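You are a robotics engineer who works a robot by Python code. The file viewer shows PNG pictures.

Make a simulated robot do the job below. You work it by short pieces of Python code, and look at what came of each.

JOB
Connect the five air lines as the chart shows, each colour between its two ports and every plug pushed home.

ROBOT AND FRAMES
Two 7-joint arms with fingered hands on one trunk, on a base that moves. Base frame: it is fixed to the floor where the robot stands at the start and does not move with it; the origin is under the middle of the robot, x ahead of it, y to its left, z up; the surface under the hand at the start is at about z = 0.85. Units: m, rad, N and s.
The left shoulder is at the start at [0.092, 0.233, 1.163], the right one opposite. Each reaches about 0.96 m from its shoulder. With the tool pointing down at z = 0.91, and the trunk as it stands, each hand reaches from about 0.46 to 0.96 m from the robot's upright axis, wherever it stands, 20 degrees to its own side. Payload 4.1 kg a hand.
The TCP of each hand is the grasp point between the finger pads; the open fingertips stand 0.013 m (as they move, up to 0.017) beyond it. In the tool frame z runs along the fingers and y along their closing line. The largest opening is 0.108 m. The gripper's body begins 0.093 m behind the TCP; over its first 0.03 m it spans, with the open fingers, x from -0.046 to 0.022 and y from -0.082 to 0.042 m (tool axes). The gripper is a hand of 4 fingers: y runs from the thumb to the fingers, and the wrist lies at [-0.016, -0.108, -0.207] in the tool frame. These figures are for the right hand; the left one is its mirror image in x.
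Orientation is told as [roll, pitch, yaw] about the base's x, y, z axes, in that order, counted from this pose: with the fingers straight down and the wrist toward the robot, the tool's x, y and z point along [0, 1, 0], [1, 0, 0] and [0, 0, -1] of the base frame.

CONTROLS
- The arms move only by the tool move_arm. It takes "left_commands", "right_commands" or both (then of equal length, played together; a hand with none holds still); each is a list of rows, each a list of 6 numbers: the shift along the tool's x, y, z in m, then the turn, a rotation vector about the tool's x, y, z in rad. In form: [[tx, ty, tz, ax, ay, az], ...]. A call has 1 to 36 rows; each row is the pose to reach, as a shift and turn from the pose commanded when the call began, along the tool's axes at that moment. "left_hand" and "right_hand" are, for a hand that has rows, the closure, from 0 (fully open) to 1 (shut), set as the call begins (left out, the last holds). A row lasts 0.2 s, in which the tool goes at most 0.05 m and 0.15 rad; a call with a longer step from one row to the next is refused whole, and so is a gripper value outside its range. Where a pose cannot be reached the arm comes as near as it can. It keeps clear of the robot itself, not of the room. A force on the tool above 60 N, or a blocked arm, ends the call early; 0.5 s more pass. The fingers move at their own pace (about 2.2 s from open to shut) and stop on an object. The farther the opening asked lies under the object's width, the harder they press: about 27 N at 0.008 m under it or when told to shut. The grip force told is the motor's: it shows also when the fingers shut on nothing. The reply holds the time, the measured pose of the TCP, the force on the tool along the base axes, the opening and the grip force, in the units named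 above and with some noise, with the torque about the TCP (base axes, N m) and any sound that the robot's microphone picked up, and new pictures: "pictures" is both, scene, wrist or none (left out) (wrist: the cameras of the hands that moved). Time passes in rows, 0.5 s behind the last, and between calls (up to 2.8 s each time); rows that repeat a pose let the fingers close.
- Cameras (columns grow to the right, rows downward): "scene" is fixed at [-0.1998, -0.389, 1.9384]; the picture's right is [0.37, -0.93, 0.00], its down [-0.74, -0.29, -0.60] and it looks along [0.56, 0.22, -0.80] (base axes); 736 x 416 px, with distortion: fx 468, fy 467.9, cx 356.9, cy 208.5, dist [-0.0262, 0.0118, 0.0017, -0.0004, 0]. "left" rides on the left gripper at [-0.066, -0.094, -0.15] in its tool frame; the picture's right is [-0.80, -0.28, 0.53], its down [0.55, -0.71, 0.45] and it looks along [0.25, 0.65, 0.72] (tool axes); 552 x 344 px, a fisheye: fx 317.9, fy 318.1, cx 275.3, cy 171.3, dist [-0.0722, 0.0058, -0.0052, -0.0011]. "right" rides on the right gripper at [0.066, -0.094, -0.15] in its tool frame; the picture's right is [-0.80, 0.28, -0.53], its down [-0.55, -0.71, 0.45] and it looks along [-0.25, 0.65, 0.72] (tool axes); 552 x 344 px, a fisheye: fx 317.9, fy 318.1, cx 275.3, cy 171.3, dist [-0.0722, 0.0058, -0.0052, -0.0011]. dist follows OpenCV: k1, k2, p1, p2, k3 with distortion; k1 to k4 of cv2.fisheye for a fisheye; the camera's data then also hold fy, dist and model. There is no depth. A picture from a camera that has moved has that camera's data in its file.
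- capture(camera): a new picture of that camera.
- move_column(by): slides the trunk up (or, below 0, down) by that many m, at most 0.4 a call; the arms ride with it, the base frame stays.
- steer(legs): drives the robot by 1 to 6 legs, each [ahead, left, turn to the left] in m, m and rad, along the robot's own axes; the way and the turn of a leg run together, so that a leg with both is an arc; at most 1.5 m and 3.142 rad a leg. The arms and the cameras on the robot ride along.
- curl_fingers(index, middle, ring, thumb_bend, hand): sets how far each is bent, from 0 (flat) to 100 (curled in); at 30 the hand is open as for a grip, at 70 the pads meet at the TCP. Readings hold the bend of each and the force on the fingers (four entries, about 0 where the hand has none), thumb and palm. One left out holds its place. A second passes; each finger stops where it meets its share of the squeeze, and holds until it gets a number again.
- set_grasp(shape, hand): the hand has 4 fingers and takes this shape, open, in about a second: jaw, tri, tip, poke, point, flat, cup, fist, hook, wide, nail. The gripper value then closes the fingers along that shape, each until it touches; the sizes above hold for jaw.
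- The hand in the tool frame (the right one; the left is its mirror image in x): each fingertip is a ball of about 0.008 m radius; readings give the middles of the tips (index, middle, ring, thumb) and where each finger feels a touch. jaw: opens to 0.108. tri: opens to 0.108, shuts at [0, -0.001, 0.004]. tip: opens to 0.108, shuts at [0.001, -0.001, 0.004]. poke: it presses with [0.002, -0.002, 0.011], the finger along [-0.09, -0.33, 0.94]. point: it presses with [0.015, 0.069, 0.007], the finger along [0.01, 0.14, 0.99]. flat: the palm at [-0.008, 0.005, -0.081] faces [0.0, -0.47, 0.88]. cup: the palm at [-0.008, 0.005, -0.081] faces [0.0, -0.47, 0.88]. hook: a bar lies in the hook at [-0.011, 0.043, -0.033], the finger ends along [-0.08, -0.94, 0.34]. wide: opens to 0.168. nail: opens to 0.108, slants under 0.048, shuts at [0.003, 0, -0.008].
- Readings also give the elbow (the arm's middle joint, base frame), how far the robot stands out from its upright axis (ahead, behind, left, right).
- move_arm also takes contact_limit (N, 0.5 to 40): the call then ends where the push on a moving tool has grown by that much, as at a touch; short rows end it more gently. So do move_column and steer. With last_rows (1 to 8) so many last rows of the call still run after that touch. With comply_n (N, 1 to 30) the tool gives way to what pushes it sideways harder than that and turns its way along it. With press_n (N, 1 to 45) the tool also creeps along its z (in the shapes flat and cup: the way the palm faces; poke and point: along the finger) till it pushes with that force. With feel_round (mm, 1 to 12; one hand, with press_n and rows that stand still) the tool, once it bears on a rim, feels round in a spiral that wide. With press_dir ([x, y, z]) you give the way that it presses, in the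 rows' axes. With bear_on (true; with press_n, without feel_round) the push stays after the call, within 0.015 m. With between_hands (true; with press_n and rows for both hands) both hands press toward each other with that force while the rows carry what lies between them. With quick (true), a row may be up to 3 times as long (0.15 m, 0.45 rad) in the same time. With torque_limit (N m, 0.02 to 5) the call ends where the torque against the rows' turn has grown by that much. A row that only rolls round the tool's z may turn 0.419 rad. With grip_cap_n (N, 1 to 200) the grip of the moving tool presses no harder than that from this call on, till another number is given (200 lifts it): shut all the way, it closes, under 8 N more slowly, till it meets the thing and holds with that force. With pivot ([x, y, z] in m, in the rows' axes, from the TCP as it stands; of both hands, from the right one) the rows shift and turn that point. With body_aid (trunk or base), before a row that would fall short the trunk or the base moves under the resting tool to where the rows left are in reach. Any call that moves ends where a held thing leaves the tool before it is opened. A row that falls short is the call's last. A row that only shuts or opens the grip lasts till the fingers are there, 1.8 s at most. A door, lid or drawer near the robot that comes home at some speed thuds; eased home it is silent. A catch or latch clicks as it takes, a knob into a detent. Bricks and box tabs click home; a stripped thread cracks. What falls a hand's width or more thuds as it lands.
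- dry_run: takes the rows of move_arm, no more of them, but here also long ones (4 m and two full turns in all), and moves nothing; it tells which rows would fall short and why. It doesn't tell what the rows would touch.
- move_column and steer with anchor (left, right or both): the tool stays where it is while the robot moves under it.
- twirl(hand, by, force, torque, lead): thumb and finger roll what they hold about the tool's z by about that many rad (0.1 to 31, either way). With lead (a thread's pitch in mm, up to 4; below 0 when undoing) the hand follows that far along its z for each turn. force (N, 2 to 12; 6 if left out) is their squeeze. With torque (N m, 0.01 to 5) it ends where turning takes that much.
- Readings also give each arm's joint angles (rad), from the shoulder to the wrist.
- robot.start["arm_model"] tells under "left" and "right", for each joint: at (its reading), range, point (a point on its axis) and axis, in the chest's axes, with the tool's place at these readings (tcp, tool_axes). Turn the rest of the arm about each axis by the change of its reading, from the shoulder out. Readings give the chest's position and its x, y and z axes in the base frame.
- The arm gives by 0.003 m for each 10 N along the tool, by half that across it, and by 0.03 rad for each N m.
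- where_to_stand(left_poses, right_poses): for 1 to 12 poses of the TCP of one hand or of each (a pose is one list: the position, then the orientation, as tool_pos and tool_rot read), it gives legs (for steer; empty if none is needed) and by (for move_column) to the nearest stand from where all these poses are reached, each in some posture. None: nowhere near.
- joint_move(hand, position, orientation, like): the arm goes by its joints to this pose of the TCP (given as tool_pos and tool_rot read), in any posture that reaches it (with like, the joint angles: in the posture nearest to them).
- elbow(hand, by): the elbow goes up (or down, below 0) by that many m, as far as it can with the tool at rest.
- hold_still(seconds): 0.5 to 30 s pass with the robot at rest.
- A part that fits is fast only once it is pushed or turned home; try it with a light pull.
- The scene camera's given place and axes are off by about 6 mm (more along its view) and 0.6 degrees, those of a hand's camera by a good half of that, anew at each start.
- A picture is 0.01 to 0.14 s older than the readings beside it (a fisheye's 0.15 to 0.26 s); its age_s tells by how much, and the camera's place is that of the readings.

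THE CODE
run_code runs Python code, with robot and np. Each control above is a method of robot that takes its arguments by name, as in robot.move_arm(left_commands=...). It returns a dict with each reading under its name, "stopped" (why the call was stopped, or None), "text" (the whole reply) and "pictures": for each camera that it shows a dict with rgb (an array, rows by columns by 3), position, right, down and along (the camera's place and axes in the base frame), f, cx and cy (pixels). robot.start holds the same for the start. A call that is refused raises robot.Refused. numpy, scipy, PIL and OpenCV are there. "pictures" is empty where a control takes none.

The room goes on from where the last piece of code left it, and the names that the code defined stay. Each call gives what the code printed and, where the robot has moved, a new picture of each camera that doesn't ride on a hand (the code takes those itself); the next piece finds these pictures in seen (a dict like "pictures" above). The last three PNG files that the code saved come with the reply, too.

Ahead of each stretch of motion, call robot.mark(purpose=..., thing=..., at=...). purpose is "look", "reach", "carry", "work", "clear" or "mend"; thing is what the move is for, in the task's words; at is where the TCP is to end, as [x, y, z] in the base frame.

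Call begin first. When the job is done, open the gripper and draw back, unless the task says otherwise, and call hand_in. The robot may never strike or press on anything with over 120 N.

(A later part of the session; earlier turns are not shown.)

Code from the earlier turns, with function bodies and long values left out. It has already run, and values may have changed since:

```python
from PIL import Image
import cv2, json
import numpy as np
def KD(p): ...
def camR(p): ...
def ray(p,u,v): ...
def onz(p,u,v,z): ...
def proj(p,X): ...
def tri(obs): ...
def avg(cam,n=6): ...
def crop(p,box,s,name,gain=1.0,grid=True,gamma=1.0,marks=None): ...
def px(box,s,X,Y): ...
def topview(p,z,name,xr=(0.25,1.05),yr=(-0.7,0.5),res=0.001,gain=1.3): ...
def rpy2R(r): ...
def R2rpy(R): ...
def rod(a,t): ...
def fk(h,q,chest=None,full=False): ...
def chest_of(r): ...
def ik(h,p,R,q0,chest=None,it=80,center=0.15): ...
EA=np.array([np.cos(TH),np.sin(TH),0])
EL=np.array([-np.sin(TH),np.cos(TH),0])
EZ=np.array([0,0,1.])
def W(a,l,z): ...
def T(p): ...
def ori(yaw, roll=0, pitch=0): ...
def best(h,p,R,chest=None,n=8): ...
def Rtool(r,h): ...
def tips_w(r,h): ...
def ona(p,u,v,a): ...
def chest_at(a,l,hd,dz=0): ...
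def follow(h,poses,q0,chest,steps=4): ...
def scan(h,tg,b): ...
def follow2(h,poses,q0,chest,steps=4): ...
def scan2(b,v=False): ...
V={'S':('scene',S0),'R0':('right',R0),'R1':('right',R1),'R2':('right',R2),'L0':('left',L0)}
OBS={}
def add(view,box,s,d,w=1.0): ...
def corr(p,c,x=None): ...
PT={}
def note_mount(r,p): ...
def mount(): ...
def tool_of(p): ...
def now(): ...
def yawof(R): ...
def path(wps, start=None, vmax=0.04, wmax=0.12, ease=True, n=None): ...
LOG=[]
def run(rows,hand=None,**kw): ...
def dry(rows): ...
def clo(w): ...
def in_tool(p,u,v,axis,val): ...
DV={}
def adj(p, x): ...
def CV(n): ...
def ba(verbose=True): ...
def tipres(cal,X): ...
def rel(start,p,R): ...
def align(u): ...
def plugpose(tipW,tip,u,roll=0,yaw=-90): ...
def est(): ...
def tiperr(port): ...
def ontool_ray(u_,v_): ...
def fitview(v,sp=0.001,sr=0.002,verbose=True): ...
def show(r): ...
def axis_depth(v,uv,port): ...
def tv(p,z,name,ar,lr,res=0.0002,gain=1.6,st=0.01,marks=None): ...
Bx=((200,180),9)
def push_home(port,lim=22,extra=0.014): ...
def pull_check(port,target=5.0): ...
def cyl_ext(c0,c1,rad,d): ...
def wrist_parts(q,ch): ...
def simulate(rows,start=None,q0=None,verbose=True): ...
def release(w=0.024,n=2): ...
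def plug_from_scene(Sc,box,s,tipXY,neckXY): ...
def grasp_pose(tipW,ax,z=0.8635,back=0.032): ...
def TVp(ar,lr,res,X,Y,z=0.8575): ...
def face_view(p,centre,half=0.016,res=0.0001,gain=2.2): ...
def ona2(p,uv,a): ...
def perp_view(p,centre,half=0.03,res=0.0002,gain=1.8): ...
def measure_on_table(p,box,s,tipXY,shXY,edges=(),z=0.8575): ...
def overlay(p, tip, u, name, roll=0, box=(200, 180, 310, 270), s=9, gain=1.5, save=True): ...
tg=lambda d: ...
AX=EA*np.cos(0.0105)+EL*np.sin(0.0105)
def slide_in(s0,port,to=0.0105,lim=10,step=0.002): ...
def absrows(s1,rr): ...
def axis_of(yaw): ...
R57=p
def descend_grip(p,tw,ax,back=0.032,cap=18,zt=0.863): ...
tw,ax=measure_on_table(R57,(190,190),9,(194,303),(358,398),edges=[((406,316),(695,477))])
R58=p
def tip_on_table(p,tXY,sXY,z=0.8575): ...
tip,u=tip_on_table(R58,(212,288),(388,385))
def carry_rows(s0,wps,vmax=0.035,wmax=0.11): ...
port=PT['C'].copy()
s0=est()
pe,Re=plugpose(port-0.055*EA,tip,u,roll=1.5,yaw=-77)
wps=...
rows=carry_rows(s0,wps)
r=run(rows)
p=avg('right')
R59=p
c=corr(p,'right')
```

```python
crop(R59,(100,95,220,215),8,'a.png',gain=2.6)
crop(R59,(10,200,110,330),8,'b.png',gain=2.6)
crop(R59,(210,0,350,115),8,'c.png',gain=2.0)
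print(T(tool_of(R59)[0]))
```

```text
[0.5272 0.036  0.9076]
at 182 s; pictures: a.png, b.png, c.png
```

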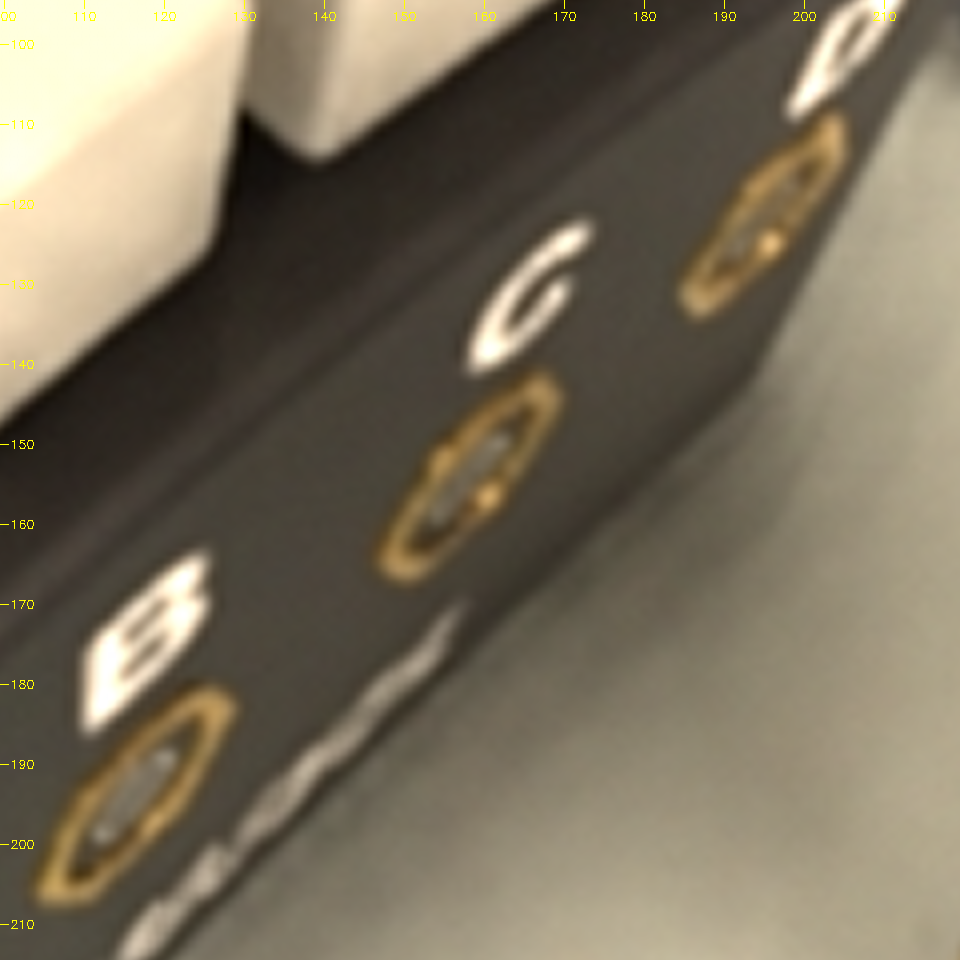

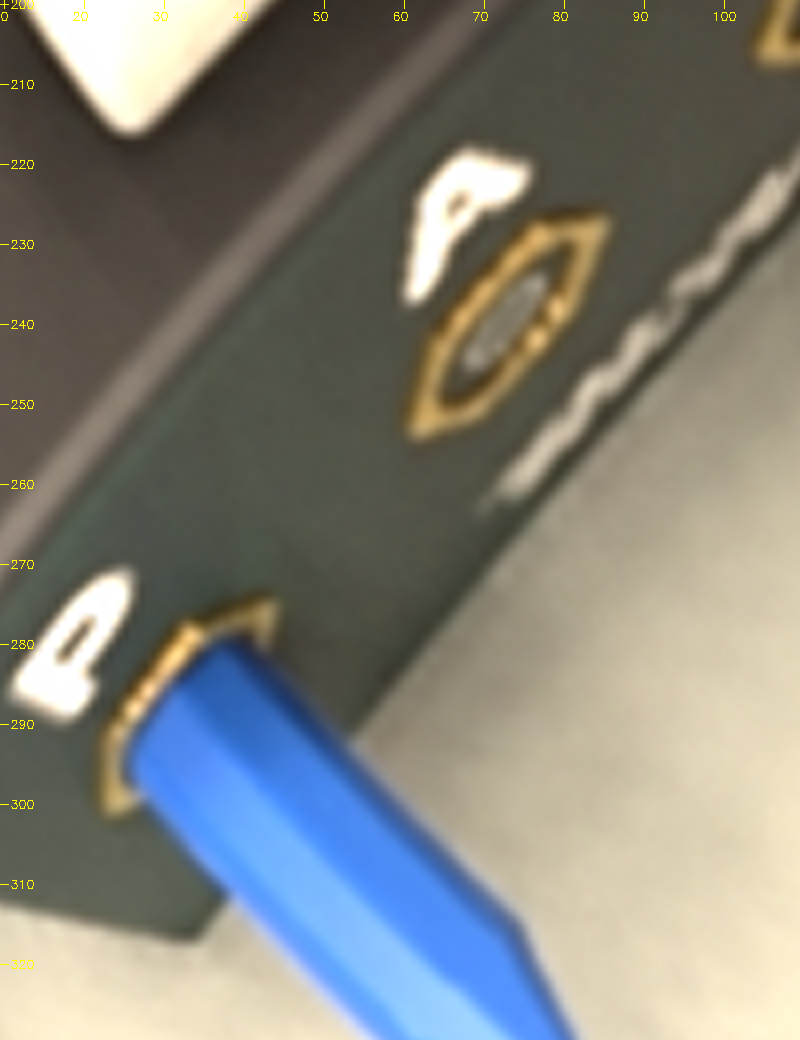

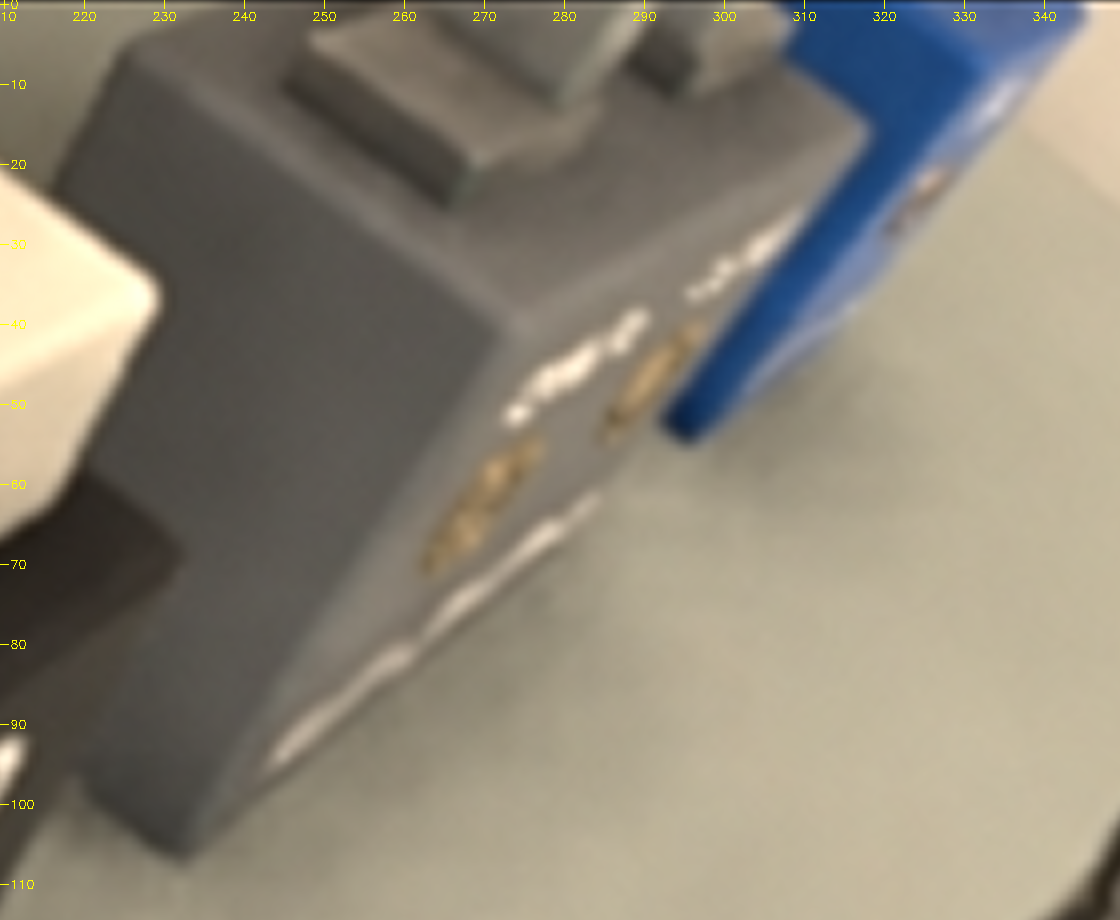

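```python
add('R59',(100,95),8,{'B':(137,797),'C':(470,479),'D':(765,217),'vBFR':(752,385)})
add('R59',(10,200),8,{'A':(510,327),'P':(191,707),'vBFL':(197,943)})
add('R59',(210,0),8,{'OPEN':(483,505),'CLOSE':(653,385),'NOZ':(921,200)},0.7)
add('R52',(200,10),8,{'gBFL':(657,444),'nBFL':(983,198)},0.7); add('R59',(210,0),8,{'gBFL':(186,866),'nBFL':(688,445)},0.7)
ba()
for k in ['P','A','B','C','D','OPEN','CLOSE','gBFL','nBFL']: print(k,T(PT[k]))
s=avg('scene',12); S59=s
crop(s,(415,205,515,300),10,'a.png',gain=1.7)
crop(R59,(0,0,250,230),4,'b.png',gain=1.3)
```

```text
right [ 0.0004 -0.0011 -0.0064  0.001  -0.0006  0.005 ] sd [0.0005 0.0004 0.0006 0.0015 0.0015 0.0012]
{'S': 0.23, 'R0': 0.35, 'R1': 0.33, 'R2': 0.42, 'L0': 0.42, 'R3': 0.27, 'R4': 0.21, 'R7': 0.41, 'R8': 0.38, 'R12': 0.29, 'R13': 0.4, 'R14': 0.19, 'R15': 0.21, 'R16': 0.15, 'R17': 0.19, 'R18': 0.35, 'R24': 0.27, 'R31': 0.32, 'R32': 0.18, 'R33': 0.15, 'R36': 0.19, 'R40': 0.31, 'R41': 0.32, 'R43': 0.26, 'R44': 0.27, 'R45': 0.35, 'R52': 0.24, 'R53': 0.17, 'R54': 0.16, 'R59': 0.22}
{'R0': [0.0, -0.4, -0.2], 'R1': [-0.3, -0.3, 0.3], 'R2': [-0.3, -0.2, -0.2], 'L0': [-0.1, -0.0, -0.0], 'R3': [0.5, -0.0, 0.3], 'R4': [-0.4, 0.1, 0.0], 'R7': [1.0, 0.7, 0.4], 'R8': [0.7, -0.6, -0.0], 'R12': [-0.5, 0.3, -0.4], 'R13': [-0.3, 0.6, -1.0], 'R14': [-0.9, 0.5, -0.1], 'R15': [-0.1, -0.2, -0.1], 'R16': [-0.0, 1.2, -0.2], 'R17': [0.3, -1.1, -0.0], 'R18': [1.5, 0.2, -0.7], 'R24': [0.3, -0.0, -0.1], 'R31': [0.4, -0.6, 1.2], 'R32': [-0.4, -0.3, -0.1], 'R33': [-1.1, -0.6, 0.3], 'R36': [-0.0, 1.3, -0.6], 'R40': [0.4, 0.1, 0.4], 'R41': [0.0, -0.9, 0.8], 'R43': [-0.5, 0.6, -0.5], 'R44': [0.1, -0.8, 0.0], 'R45': [-0.1, 0.2, -0.3], 'R52': [-0.9, 0.0, 0.2], 'R53': [0.3, -0.4, 0.7], 'R54': [-0.3, -0.5, 0.2], 'R59': [1.5, 1.6, -0.1]}
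  big R2 eTFL [-1.2  1.1]
  big L0 eBFR [-0.3 -1.3]
P [0.6127 0.1598 0.9021]
A [0.6129 0.1217 0.9019]
B [0.6133 0.0836 0.9027]
C [0.6139 0.0453 0.902 ]
D [0.6143 0.007  0.9021]
OPEN [ 0.6167 -0.1108  0.8979]
CLOSE [ 0.615  -0.1501  0.9045]
gBFL [ 0.6173 -0.0815  0.8476]
nBFL [ 0.6195 -0.2407  0.847 ]
at 182 s; pictures: a.png, b.png
```

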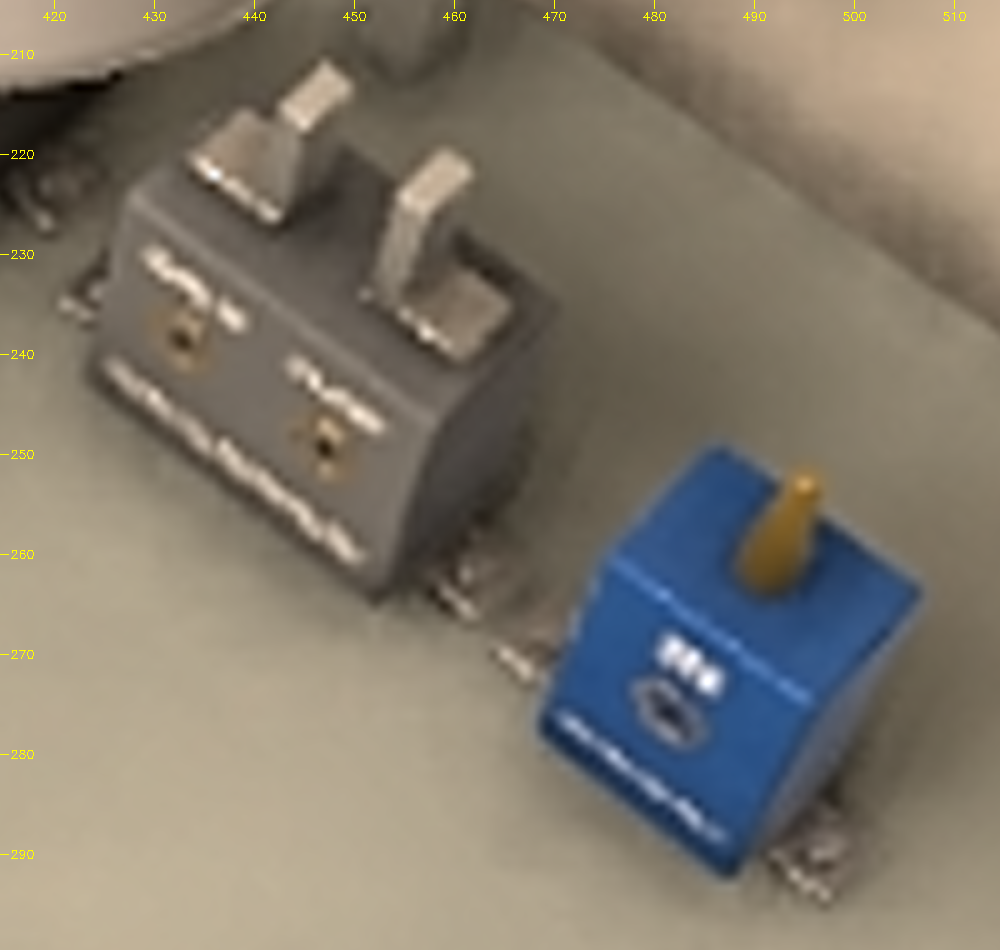

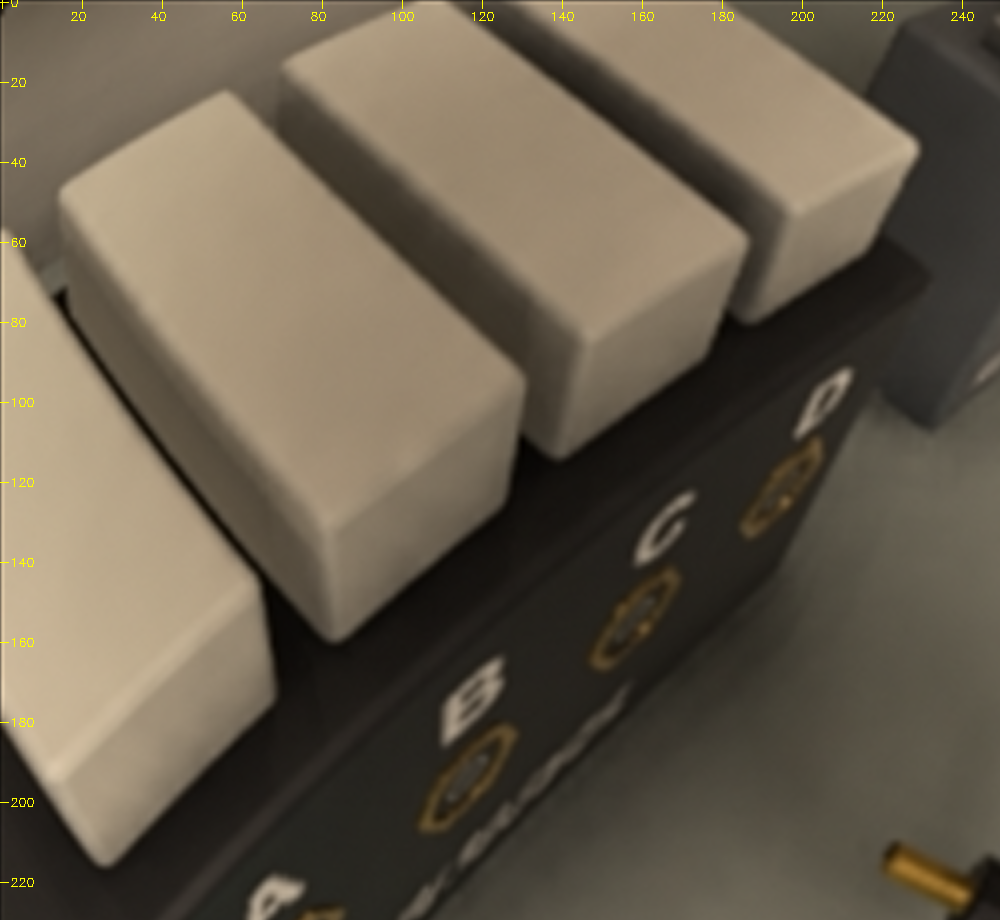

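```python
add('S',(415,205),10,{'OPEN':(181,341),'CLOSE':(324,447),'NOZ':(668,712)}); add('S',(415,205),10,{'gBFL':(86,380),'nBFL':(537,729)},0.6)
PT.pop('NOZ',None); ba(False)
for k in ['P','A','B','C','D','OPEN','CLOSE','NOZ','gBFL','nBFL']: print(k,T(PT[k]))
tip=in_tool(R59,*px(*Bx,203,311),2,0.0088); sh=in_tool(R59,*px(*Bx,378,400),2,0.0076); print(tip,sh)
u=(tip-sh)/np.linalg.norm(tip-sh); print(u)
port=PT['C'].copy(); s0=tool_of(adj(R59,DV['R59']))
pe,Re=plugpose(port-0.007*EA,tip,u,roll=1.5,yaw=-89.4)
pm,Rm=plugpose(port-0.022*EA,tip,u,roll=1.5,yaw=-88)
rows=path([(pm,Rm),(pe,Re)],start=s0,vmax=0.015,wmax=0.08)
robot.mark(purpose='carry',thing='black air line plug to VALVE C',at=pe.tolist())
simulate(rows)
r=run(rows); print(tiperr(port)); print(r['right_fingertips'])
p=avg('right'); R60=p; V['R60']=('right',p); c=corr(p,'right')
crop(p,(0,0,552,344),2,'a.png',gain=1.5,marks=[proj(c,PT[k][None])[0] for k in PT]); overlay(p,tip,u,'b.png',box=(170,170,290,280),s=8,gain=2)
```

```text
P [0.6127 0.1598 0.9021]
A [0.6129 0.1217 0.902 ]
B [0.6133 0.0837 0.9028]
C [0.6138 0.0455 0.9021]
D [0.6143 0.0072 0.9023]
OPEN [ 0.6152 -0.103   0.9025]
CLOSE [ 0.6153 -0.1508  0.903 ]
NOZ [ 0.6163 -0.2619  0.9031]
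gBFL [ 0.6164 -0.0768  0.8516]
nBFL [ 0.6183 -0.2317  0.8517]
[ 0.0319 -0.002   0.0088] [ 0.0185 -0.0014  0.0076]
[ 0.9951 -0.0427  0.0892]
max a of wrist 0.657 (last 0.657), min margin 0.42, max err 0.0000, elbow min l -0.13, last q [ 1.42  1.42 -1.81  1.9  -1.82  1.58 -0.3 ] fe [0.6025 0.1289 1.1323]
t 184.2 stopped  | T [0.5734 0.0438 0.9077] yaw -91.6 tilt [1.3 5.  0.1] F(a,l,z) [ 0.  -0.8  0.3]  w 0.0103 grip 17.6 ff [7.0, 6.7, 0.0, 0.0, 13.4, 0.0] q [1.433, 1.428, -1.834, 1.904, -1.827, 1.574, -0.291] elbow [ 0.45 -0.11  1.31]
   right_touch [[0.0089, 0.0065, 0.0036], [-0.0085, 0.0066, 0.0043], None, [0.001, -0.007, 0.0043]]
   right joints allow a turn about the tool's z of [3.665, -2.094]
[-7.8 -0.6 -0.7]
[[0.0102, 0.0126, 0.0034], [-0.0087, 0.0119, 0.0029], [-0.027, -0.004, -0.0709], [0.0004, -0.012, 0.0031]]
at 184 s; pictures: scene, a.png, b.png
```

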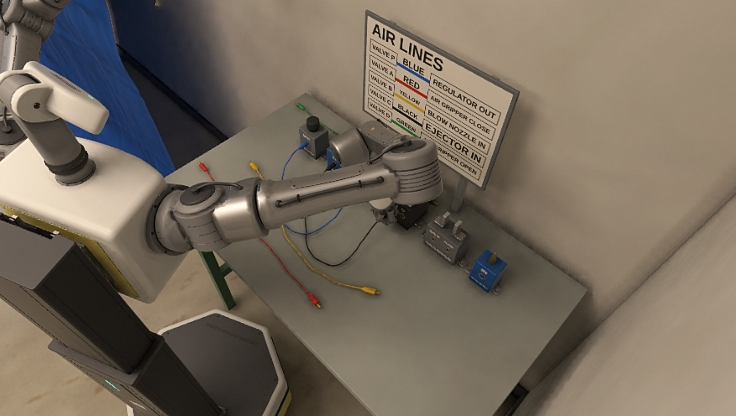

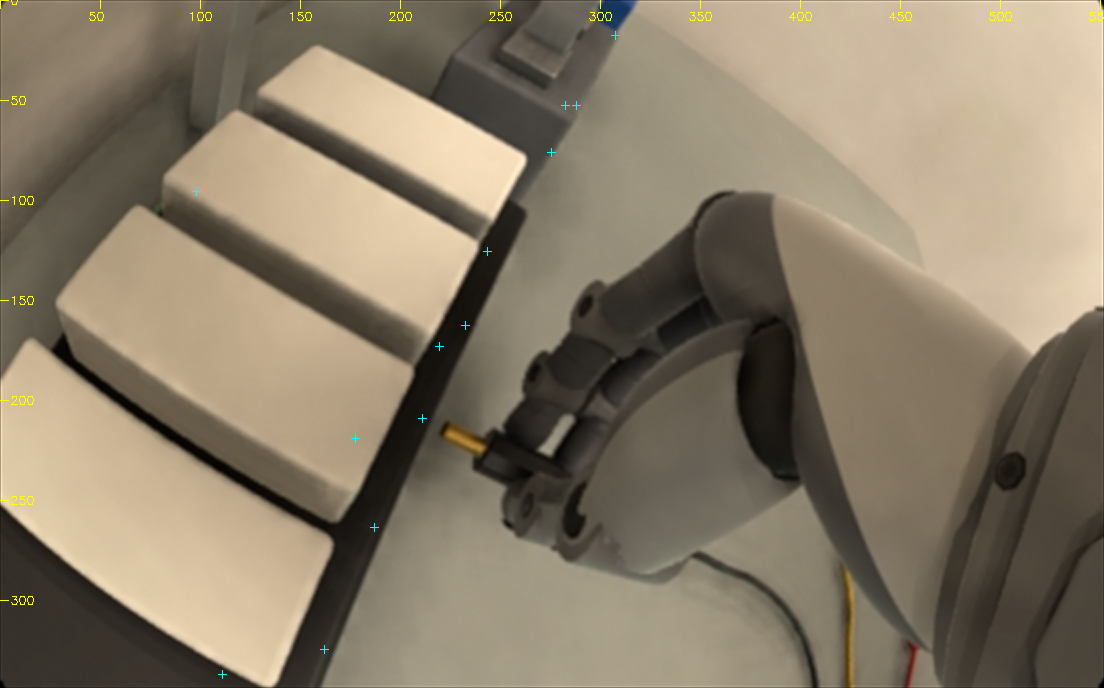

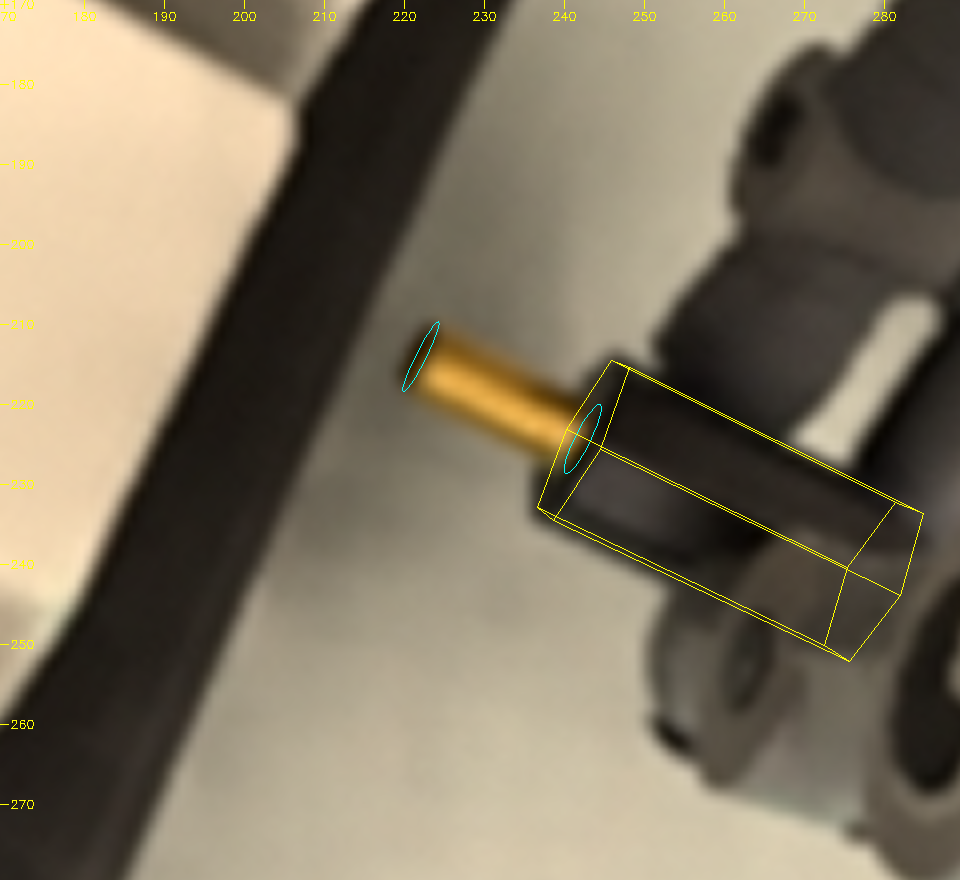

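```python
def mosaic(items,name,half=9,s=12,cols=5,gain=1.3):
    # items: list of (view,key,(u,v)); tiles centred on the integer pixel; returns the tile origins
    tiles=[];org=[]
    for v,k,(a,b) in items:
        box=(int(round(a))-half,int(round(b))-half,int(round(a))+half,int(round(b))+half)
        crop(V[v][1],box,s,'/tmp/t.png',gain=gain,grid=False,marks=[(a,b)]); im=np.array(Image.open('/tmp/t.png'))
        cv2.putText(im,v+' '+k,(3,14),0,0.45,(255,0,255),1); im[0]=255; im[:,0]=255; tiles.append(im); org.append(box[:2])
    while len(tiles)%cols: tiles.append(np.zeros_like(tiles[0]))
    Image.fromarray(np.vstack([np.hstack(tiles[i:i+cols]) for i in range(0,len(tiles),cols)])).save(name)
    def put(XYs,w=0.8):
        n=2*half*s
        for i,XY in enumerate(XYs):
            if XY is None: continue
            v,k,_=items[i]; OBS[(v,k)]=(*px(org[i],s,XY[0]-(i%cols)*n,XY[1]-(i//cols)*n),w)
    return put
it=[('R60','dFR',(263,79)),('R60','cBL',(82,90)),('R60','bBR',(69,102)),('R60','bBL',(28,151)),('R60','bFR',(207,185)),
    ('R60','aFR',(166,271)),('R60','bbFL',(167,261)),('R60','vTFR',(263,105)),('R60','dBR',(159,22)),('R60','cBR',(119,55)),
    ('R59','dFR',(229.4,36.6)),('R59','cBL',(70,16)),('R59','bBR',(56,22.4)),('R59','bBL',(14.6,47.6)),('R59','bFR',(131,94.6)),
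    ('R59','aFR',(64.4,144.6)),('R59','bbFL',(83,160)),('R59','vTFR',(232.4,68)),('R52','aFR',(228,35)),('R52','bFR',(259.5,20))]
put=mosaic(it,'a.png')
```

```text
at 184 s; pictures: t.png, a.png
```

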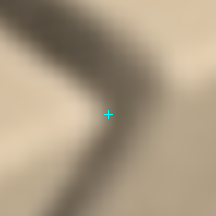

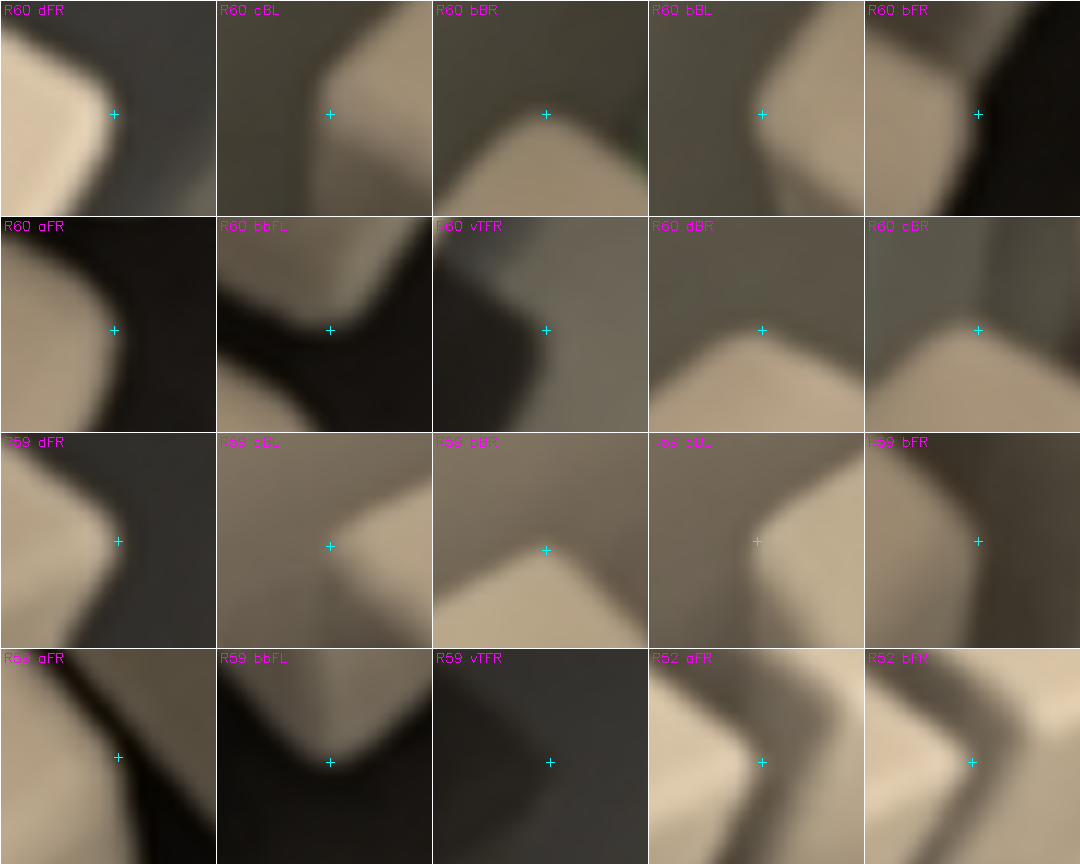

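```python
put([(88,112),(347,102),(543,138),(787,116),(938,105),(82,328),(326,300),(520,348),(752,352),(966,346),(92,546),(352,555),(542,574),(782,552),(946,552),(85,780),(330,738),(528,764),(730,763),(948,760)],0.7)
ba(False)
for k in ['dFR','bFR','aFR','cBL','bBR','bBL','bbFL','vTFR','vT1','C']: print(k,T(PT[k]))
print({v:np.round(T(DV[v][:3])*1000,1) for v in ('R52','R59','R60')})
s0=tool_of(adj(R60,DV['R60'])); port=PT['C'].copy()
tip=in_tool(R60,*px((170,170),8,420,355),2,0.0088); print(tip,T(s0[0]),T(tool_of(R60)[0]),T(s0[0]+s0[1]@tip-port)*1000, tiperr(port))
```

```text
dFR [ 0.6261 -0.0058  0.9645]
bFR [0.6255 0.0706 0.9651]
aFR [0.625  0.1087 0.9653]
cBL [0.6948 0.0598 0.9644]
bBR [0.6943 0.0711 0.9653]
bBL [0.6942 0.0981 0.9644]
bbFL [0.6251 0.0979 0.9441]
vTFR [ 0.6169 -0.0129  0.9411]
vT1 [0.6146 0.1823 0.9413]
C [0.614  0.0458 0.9021]
{'R52': array([-0.8,  0.2,  0.2]), 'R59': array([ 1.7,  1.9, -0.6]), 'R60': array([-0.3, -0.7,  0.5])}
[ 0.032  -0.0018  0.0088] [0.5731 0.0427 0.9075] [0.5734 0.0434 0.9071] [-8.2081 -1.9591 -0.439 ] [-7.9 -1.1 -0.6]
at 184 s; pictures: none, as the robot has not moved
```

```python
def slide_in(s0,port,to=0.0105,lim=10,step=0.002):
    t0=s0[0]+s0[1]@tip-port; d0=t0@AX; lat=t0-d0*AX
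    ds=np.linspace(d0,to,int(np.ceil((to-d0)/step))+1)[1:]
    r=run([rel(s0,port+d*AX+lat*(0.3 if i==0 else 0)-s0[1]@tip,s0[1]) for i,d in enumerate(ds)],contact_limit=lim); print('tip',tiperr(port),r['right_fingertips']); return r
s0=(0.7*s0[0]+0.3*est()[0],s0[1])
robot.mark(purpose='work',thing='push black plug into VALVE C',at=(port+0.015*AX-s0[1]@tip).tolist())
r=slide_in(s0,port)
p=avg('right'); R61=p; V['R61']=('right',p); overlay(p,tip,u,'b.png',box=(170,170,310,290),s=7,gain=2)
```

```text
t 186.7 stopped  | T [0.5898 0.0457 0.9074] yaw -91.5 tilt [1.2 5.  0.1] F(a,l,z) [-5.4 -0.6 -1. ]  w 0.0116 grip 18.5 ff [7.8, 7.8, 0.0, 0.0, 12.9, 0.0] q [1.431, 1.407, -1.826, 1.847, -1.82, 1.573, -0.332] elbow [ 0.46 -0.11  1.3 ]
   right_touch [[0.009, 0.0069, 0.0035], [-0.008, 0.0069, 0.0042], None, [0.0006, -0.0071, 0.0045]]
   right joints allow a turn about the tool's z of [6.109, -2.094]
tip [ 8.1  0.9 -0.6] [[0.0095, 0.0119, 0.004], [-0.0098, 0.0124, 0.0023], [-0.027, -0.004, -0.0709], [-0.0003, -0.0121, 0.0026]]
at 187 s; pictures: scene, b.png
```

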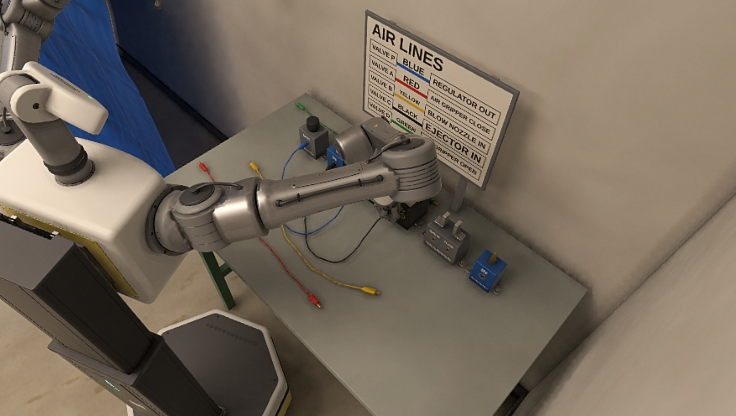

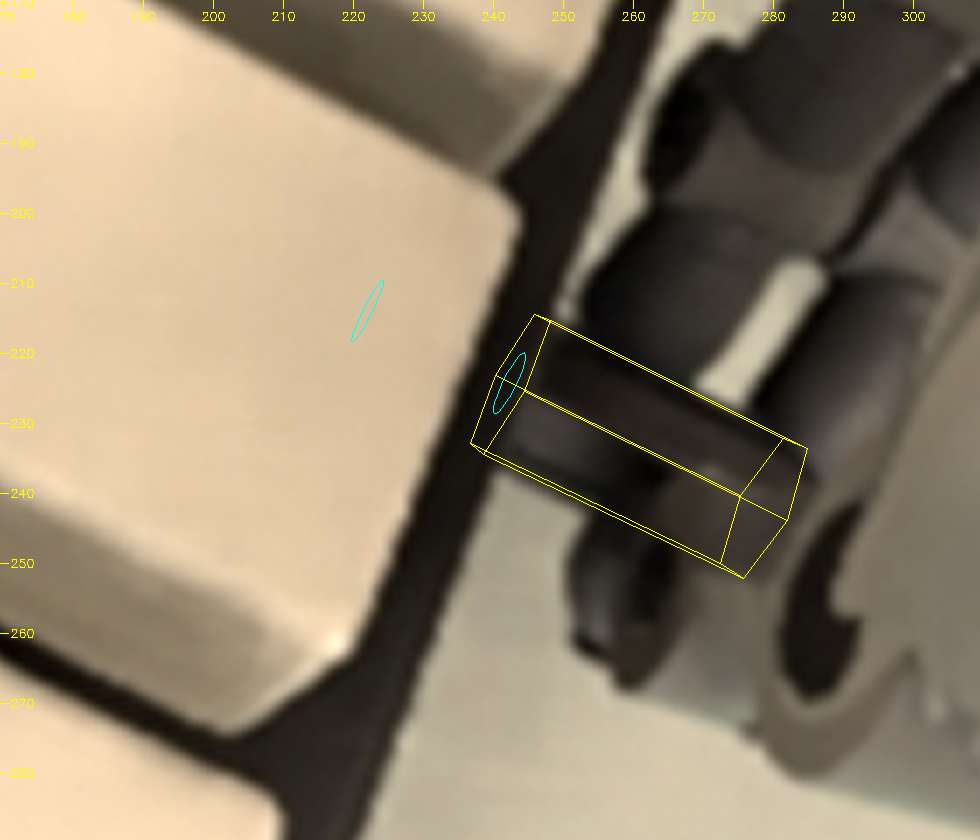

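```python
r=push_home(port); print(r['right_fingertips'])
p=avg('right'); R62=p; overlay(p,tip,u,'b.png',box=(170,170,310,290),s=7,gain=2)
```

```text
t 189.0 stopped  | T [0.5983 0.0467 0.9096] yaw -91.6 tilt [1.4 4.5 0.1] F(a,l,z) [-22.3  -1.8   3.9]  w 0.0102 grip 26.0 ff [11.9, 12.2, 0.1, 0.1, 19.3, 0.0] q [1.428, 1.398, -1.82, 1.801, -1.808, 1.567, -0.37] elbow [ 0.46 -0.1   1.3 ]
   right_touch [[0.0085, 0.0063, 0.0052], [-0.0095, 0.0071, 0.0037], None, [0.0015, -0.0063, 0.0048]]
   right joints allow a turn about the tool's z of [6.109, -2.094]
   heard snap
tip [16.7  1.3  1. ] heard snap
[[0.0083, 0.0105, 0.0042], [-0.0111, 0.0108, 0.0036], [-0.027, -0.004, -0.0709], [0.0014, -0.0111, 0.0024]]
at 189 s; pictures: scene, b.png
```

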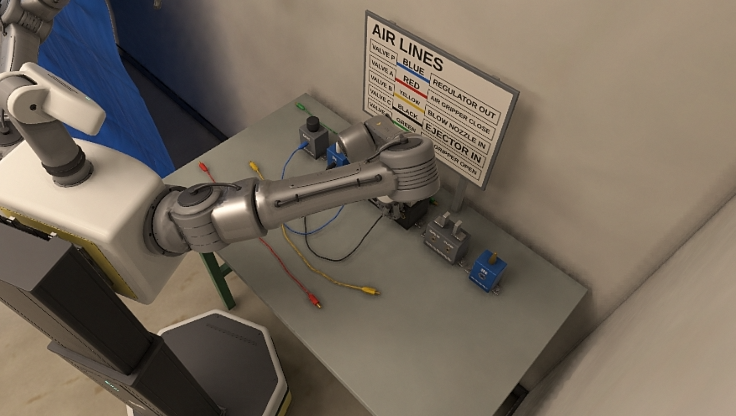

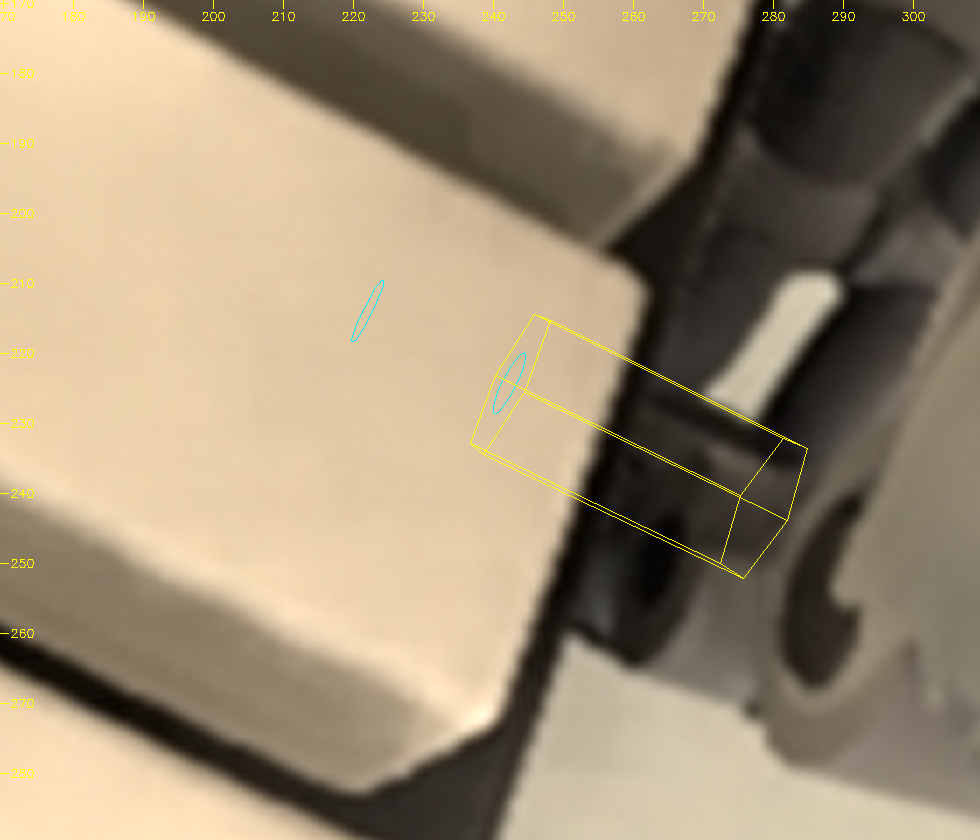

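```python
robot.mark(purpose='work',thing='light pull on black plug in VALVE C',at=(est()[0]-0.003*EA).tolist())
r=pull_check(port)
for nm,uv,xs in (('idx DIP',(267,185),(0.017,0.02)),('idx PIP',(295,153),(0.017,0.021)),('thumb IP',(262.5,252),(0.006,0.009)),('thumb MP',(287,258),(0.004,0.009)),('thumb low',(253,261),(0.0,0.006))):
    print(nm,[in_tool(R58,*uv,0,x) for x in xs])
s=avg('scene',8); cs=corr(s,'scene')
tv(cs,0.8575,'a.png',(0.18,0.66),(-0.2,0.66),res=0.0007,st=0.05,gain=1.4)
tv(cs,0.8575,'b.png',(0.40,0.50),(0.38,0.52),res=0.00016,gain=1.4)
```

```text
t 190.7 stopped  | T [0.5963 0.0463 0.9086] yaw -91.5 tilt [1.5 5.3 0.1] F(a,l,z) [ 5.5 -1.1  2.1] ('mean', array([ 4.56, -1.34,  3.07])) w 0.0088 grip 25.7 ff [12.6, 9.5, 0.1, 0.0, 20.4, 0.0] q [1.438, 1.405, -1.834, 1.834, -1.82, 1.559, -0.335] elbow [ 0.46 -0.11  1.31]
   right_touch [[0.0085, 0.0076, 0.0045], [-0.0093, 0.0065, 0.0034], None, [0.0011, -0.0062, 0.0059]]
   right joints allow a turn about the tool's z of [6.283, -2.094]
tip [15.2  1.5  1. ]
idx DIP [array([ 0.017 ,  0.0251, -0.0052]), array([ 0.02  ,  0.0177, -0.0143])]
idx PIP [array([ 0.017 ,  0.0359, -0.0314]), array([ 0.021 ,  0.0252, -0.0413])]
thumb IP [array([ 0.006 , -0.0195, -0.0087]), array([ 0.009 , -0.0233, -0.0159])]
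thumb MP [array([ 0.004 , -0.0297, -0.0349]), array([ 0.009 , -0.0351, -0.0445])]
thumb low [array([ 0.    , -0.0159,  0.0153]), array([ 0.006 , -0.0232, -0.    ])]
at 191 s; pictures: scene, a.png, b.png
```

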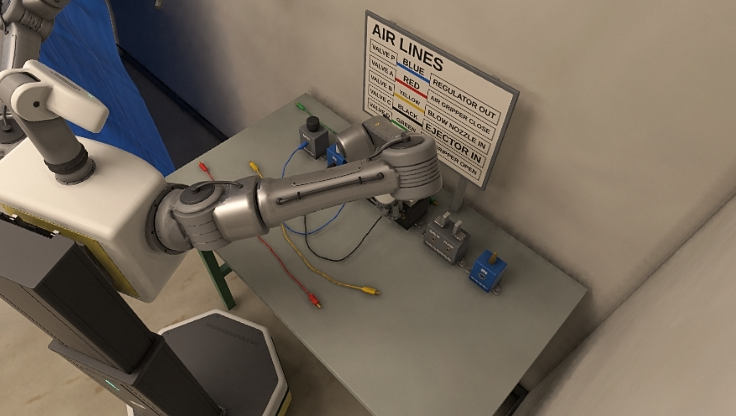

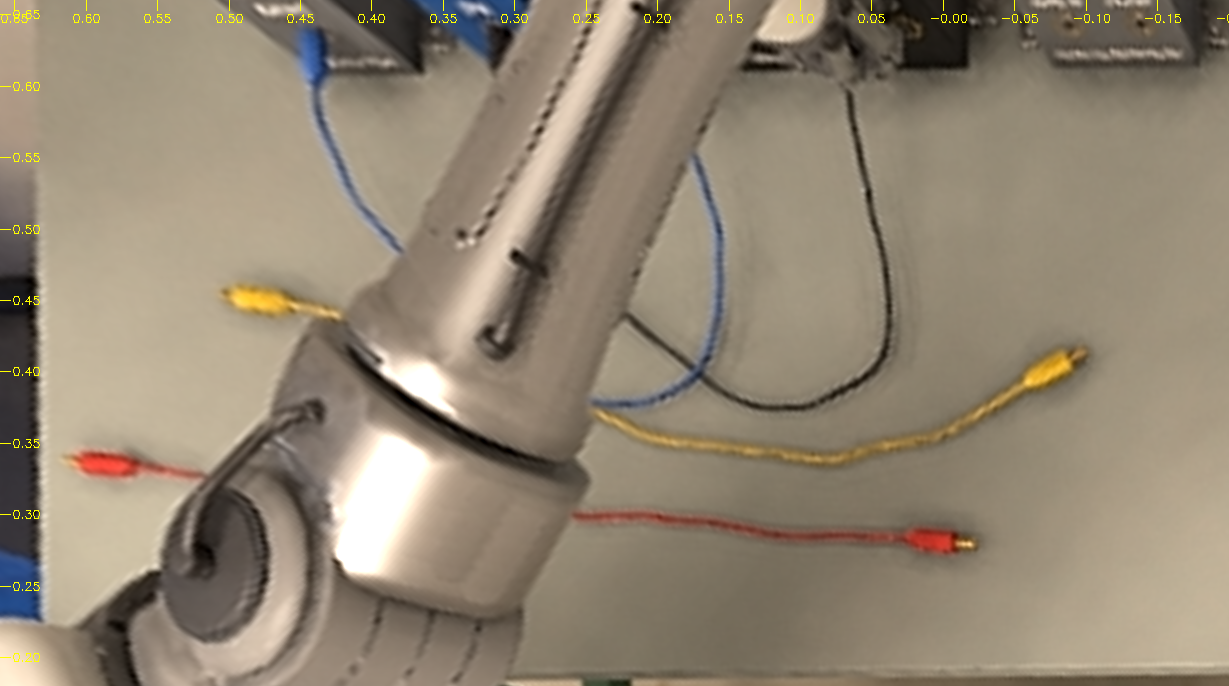

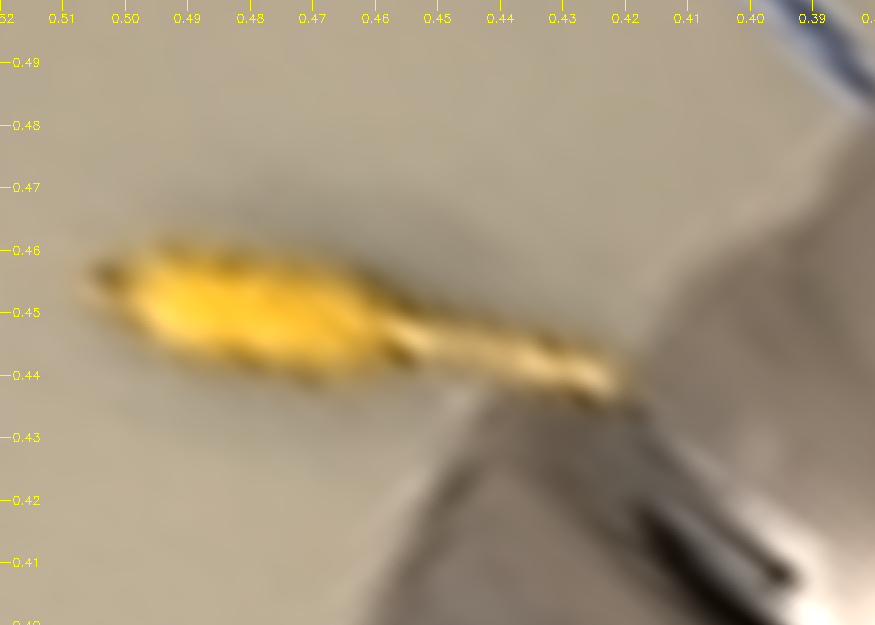

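```python
tw=W(0.454,0.506,0.8575); ax=axis_of(-10)
gp,Rg,yw=grasp_pose(tw,ax); hov=gp+0.02*EZ
robot.mark(purpose='clear',thing='black plug in VALVE C',at=(est()[0]+0.03*EZ).tolist())
r=release(0.022)
s0=est()
wps=[(s0[0]+0.026*EZ-0.004*EA,s0[1]),(W(0.555,0.10,0.955),ori(-80,1.5,4)),(W(0.475,0.34,0.945),ori(-32,1.5,4)),(hov+0.014*EZ-0.010*ax,ori(-12,1.5,4)),(hov,Rg)]
rows=path(wps,start=s0,vmax=0.04,wmax=0.12)
simulate(rows); d=dry(rows)
for nm,t_,y_ in (('red-left',W(0.338,0.617,0.8575),-5),('red-right',W(0.279,-0.022,0.8575),-183)):
    g_,R_,_=grasp_pose(t_,axis_of(y_)); print(nm,g_); d=dry([rel(s0,g_+0.1*EZ,R_),rel(s0,g_,R_)])
```

```text
t 191.6 stopped  | T [0.5967 0.0463 0.9084] yaw -91.6 tilt [1.7 5.1 0.1] F(a,l,z) [-0.4  0.4  0.1]  w 0.0171 grip 0.1 ff [0.1, 0.1, 0.0, 0.0, 0.1, 0.0] q [1.436, 1.4, -1.834, 1.826, -1.817, 1.559, -0.34] elbow [ 0.46 -0.1   1.31]
   right joints allow a turn about the tool's z of [6.283, -2.094]
max a of wrist 0.677 (last 0.442), min margin 0.34, max err 0.0000, elbow min l -0.11, last q [ 1.69  0.47 -1.83  1.87 -2.06  1.43 -0.65] fe [0.382  0.5059 1.1176]
17 rows; every row is in reach
right fingertips at the last pose, as now bent (base frame): [[0.623, 0.248, 0.878], [0.611, 0.232, 0.878], [0.585, 0.225, 0.951], [0.593, 0.258, 0.88]]
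red-left [0.5446 0.3975 0.8635]
2 rows; every row is in reach
right fingertips at the last pose, as now bent (base frame): [[0.565, 0.397, 0.858], [0.554, 0.38, 0.858], [0.529, 0.37, 0.931], [0.534, 0.404, 0.86]]
red-right [ 0.2601 -0.1044  0.8635]
2 rows; every row is in reach
right fingertips at the last pose, as now bent (base frame): [[0.242, -0.105, 0.859], [0.252, -0.088, 0.859], [0.277, -0.077, 0.932], [0.273, -0.111, 0.861]]
at 192 s; pictures: scene
```

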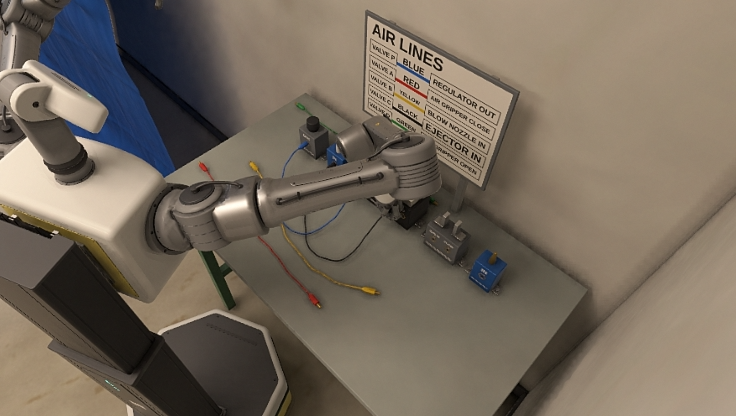

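```python
robot.mark(purpose='reach',thing='yellow air line plug (first end)',at=gp.tolist())
r=run(rows,clo(0.022))
p=avg('right'); R63=p; V['R63']=('right',p); c=corr(p,'right')
crop(p,(0,0,552,344),2,'a.png',gain=1.3); crop(p,(190,190,300,290),9,'b.png',gain=1.3,marks=[proj(c,np.array([tw,tw-0.014*ax,tw-0.0493*ax]))[i] for i in range(3)])
```

```text
t 196.2 stopped  | T [0.4494 0.4727 0.8846] yaw -10.1 tilt [1.5 4.1 0.1] F(a,l,z) [ 0.4 -0.5 -0.1]  w 0.0237 grip 0.1 ff [0.0, 0.1, 0.0, 0.0, 0.1, 0.0] q [1.613, 0.499, -1.733, 1.888, -2.112, 1.522, -0.689] elbow [0.51 0.23 1.27]
   right joints allow a turn about the tool's z of [4.363, -3.491]
at 196 s; pictures: scene, a.png, b.png
```

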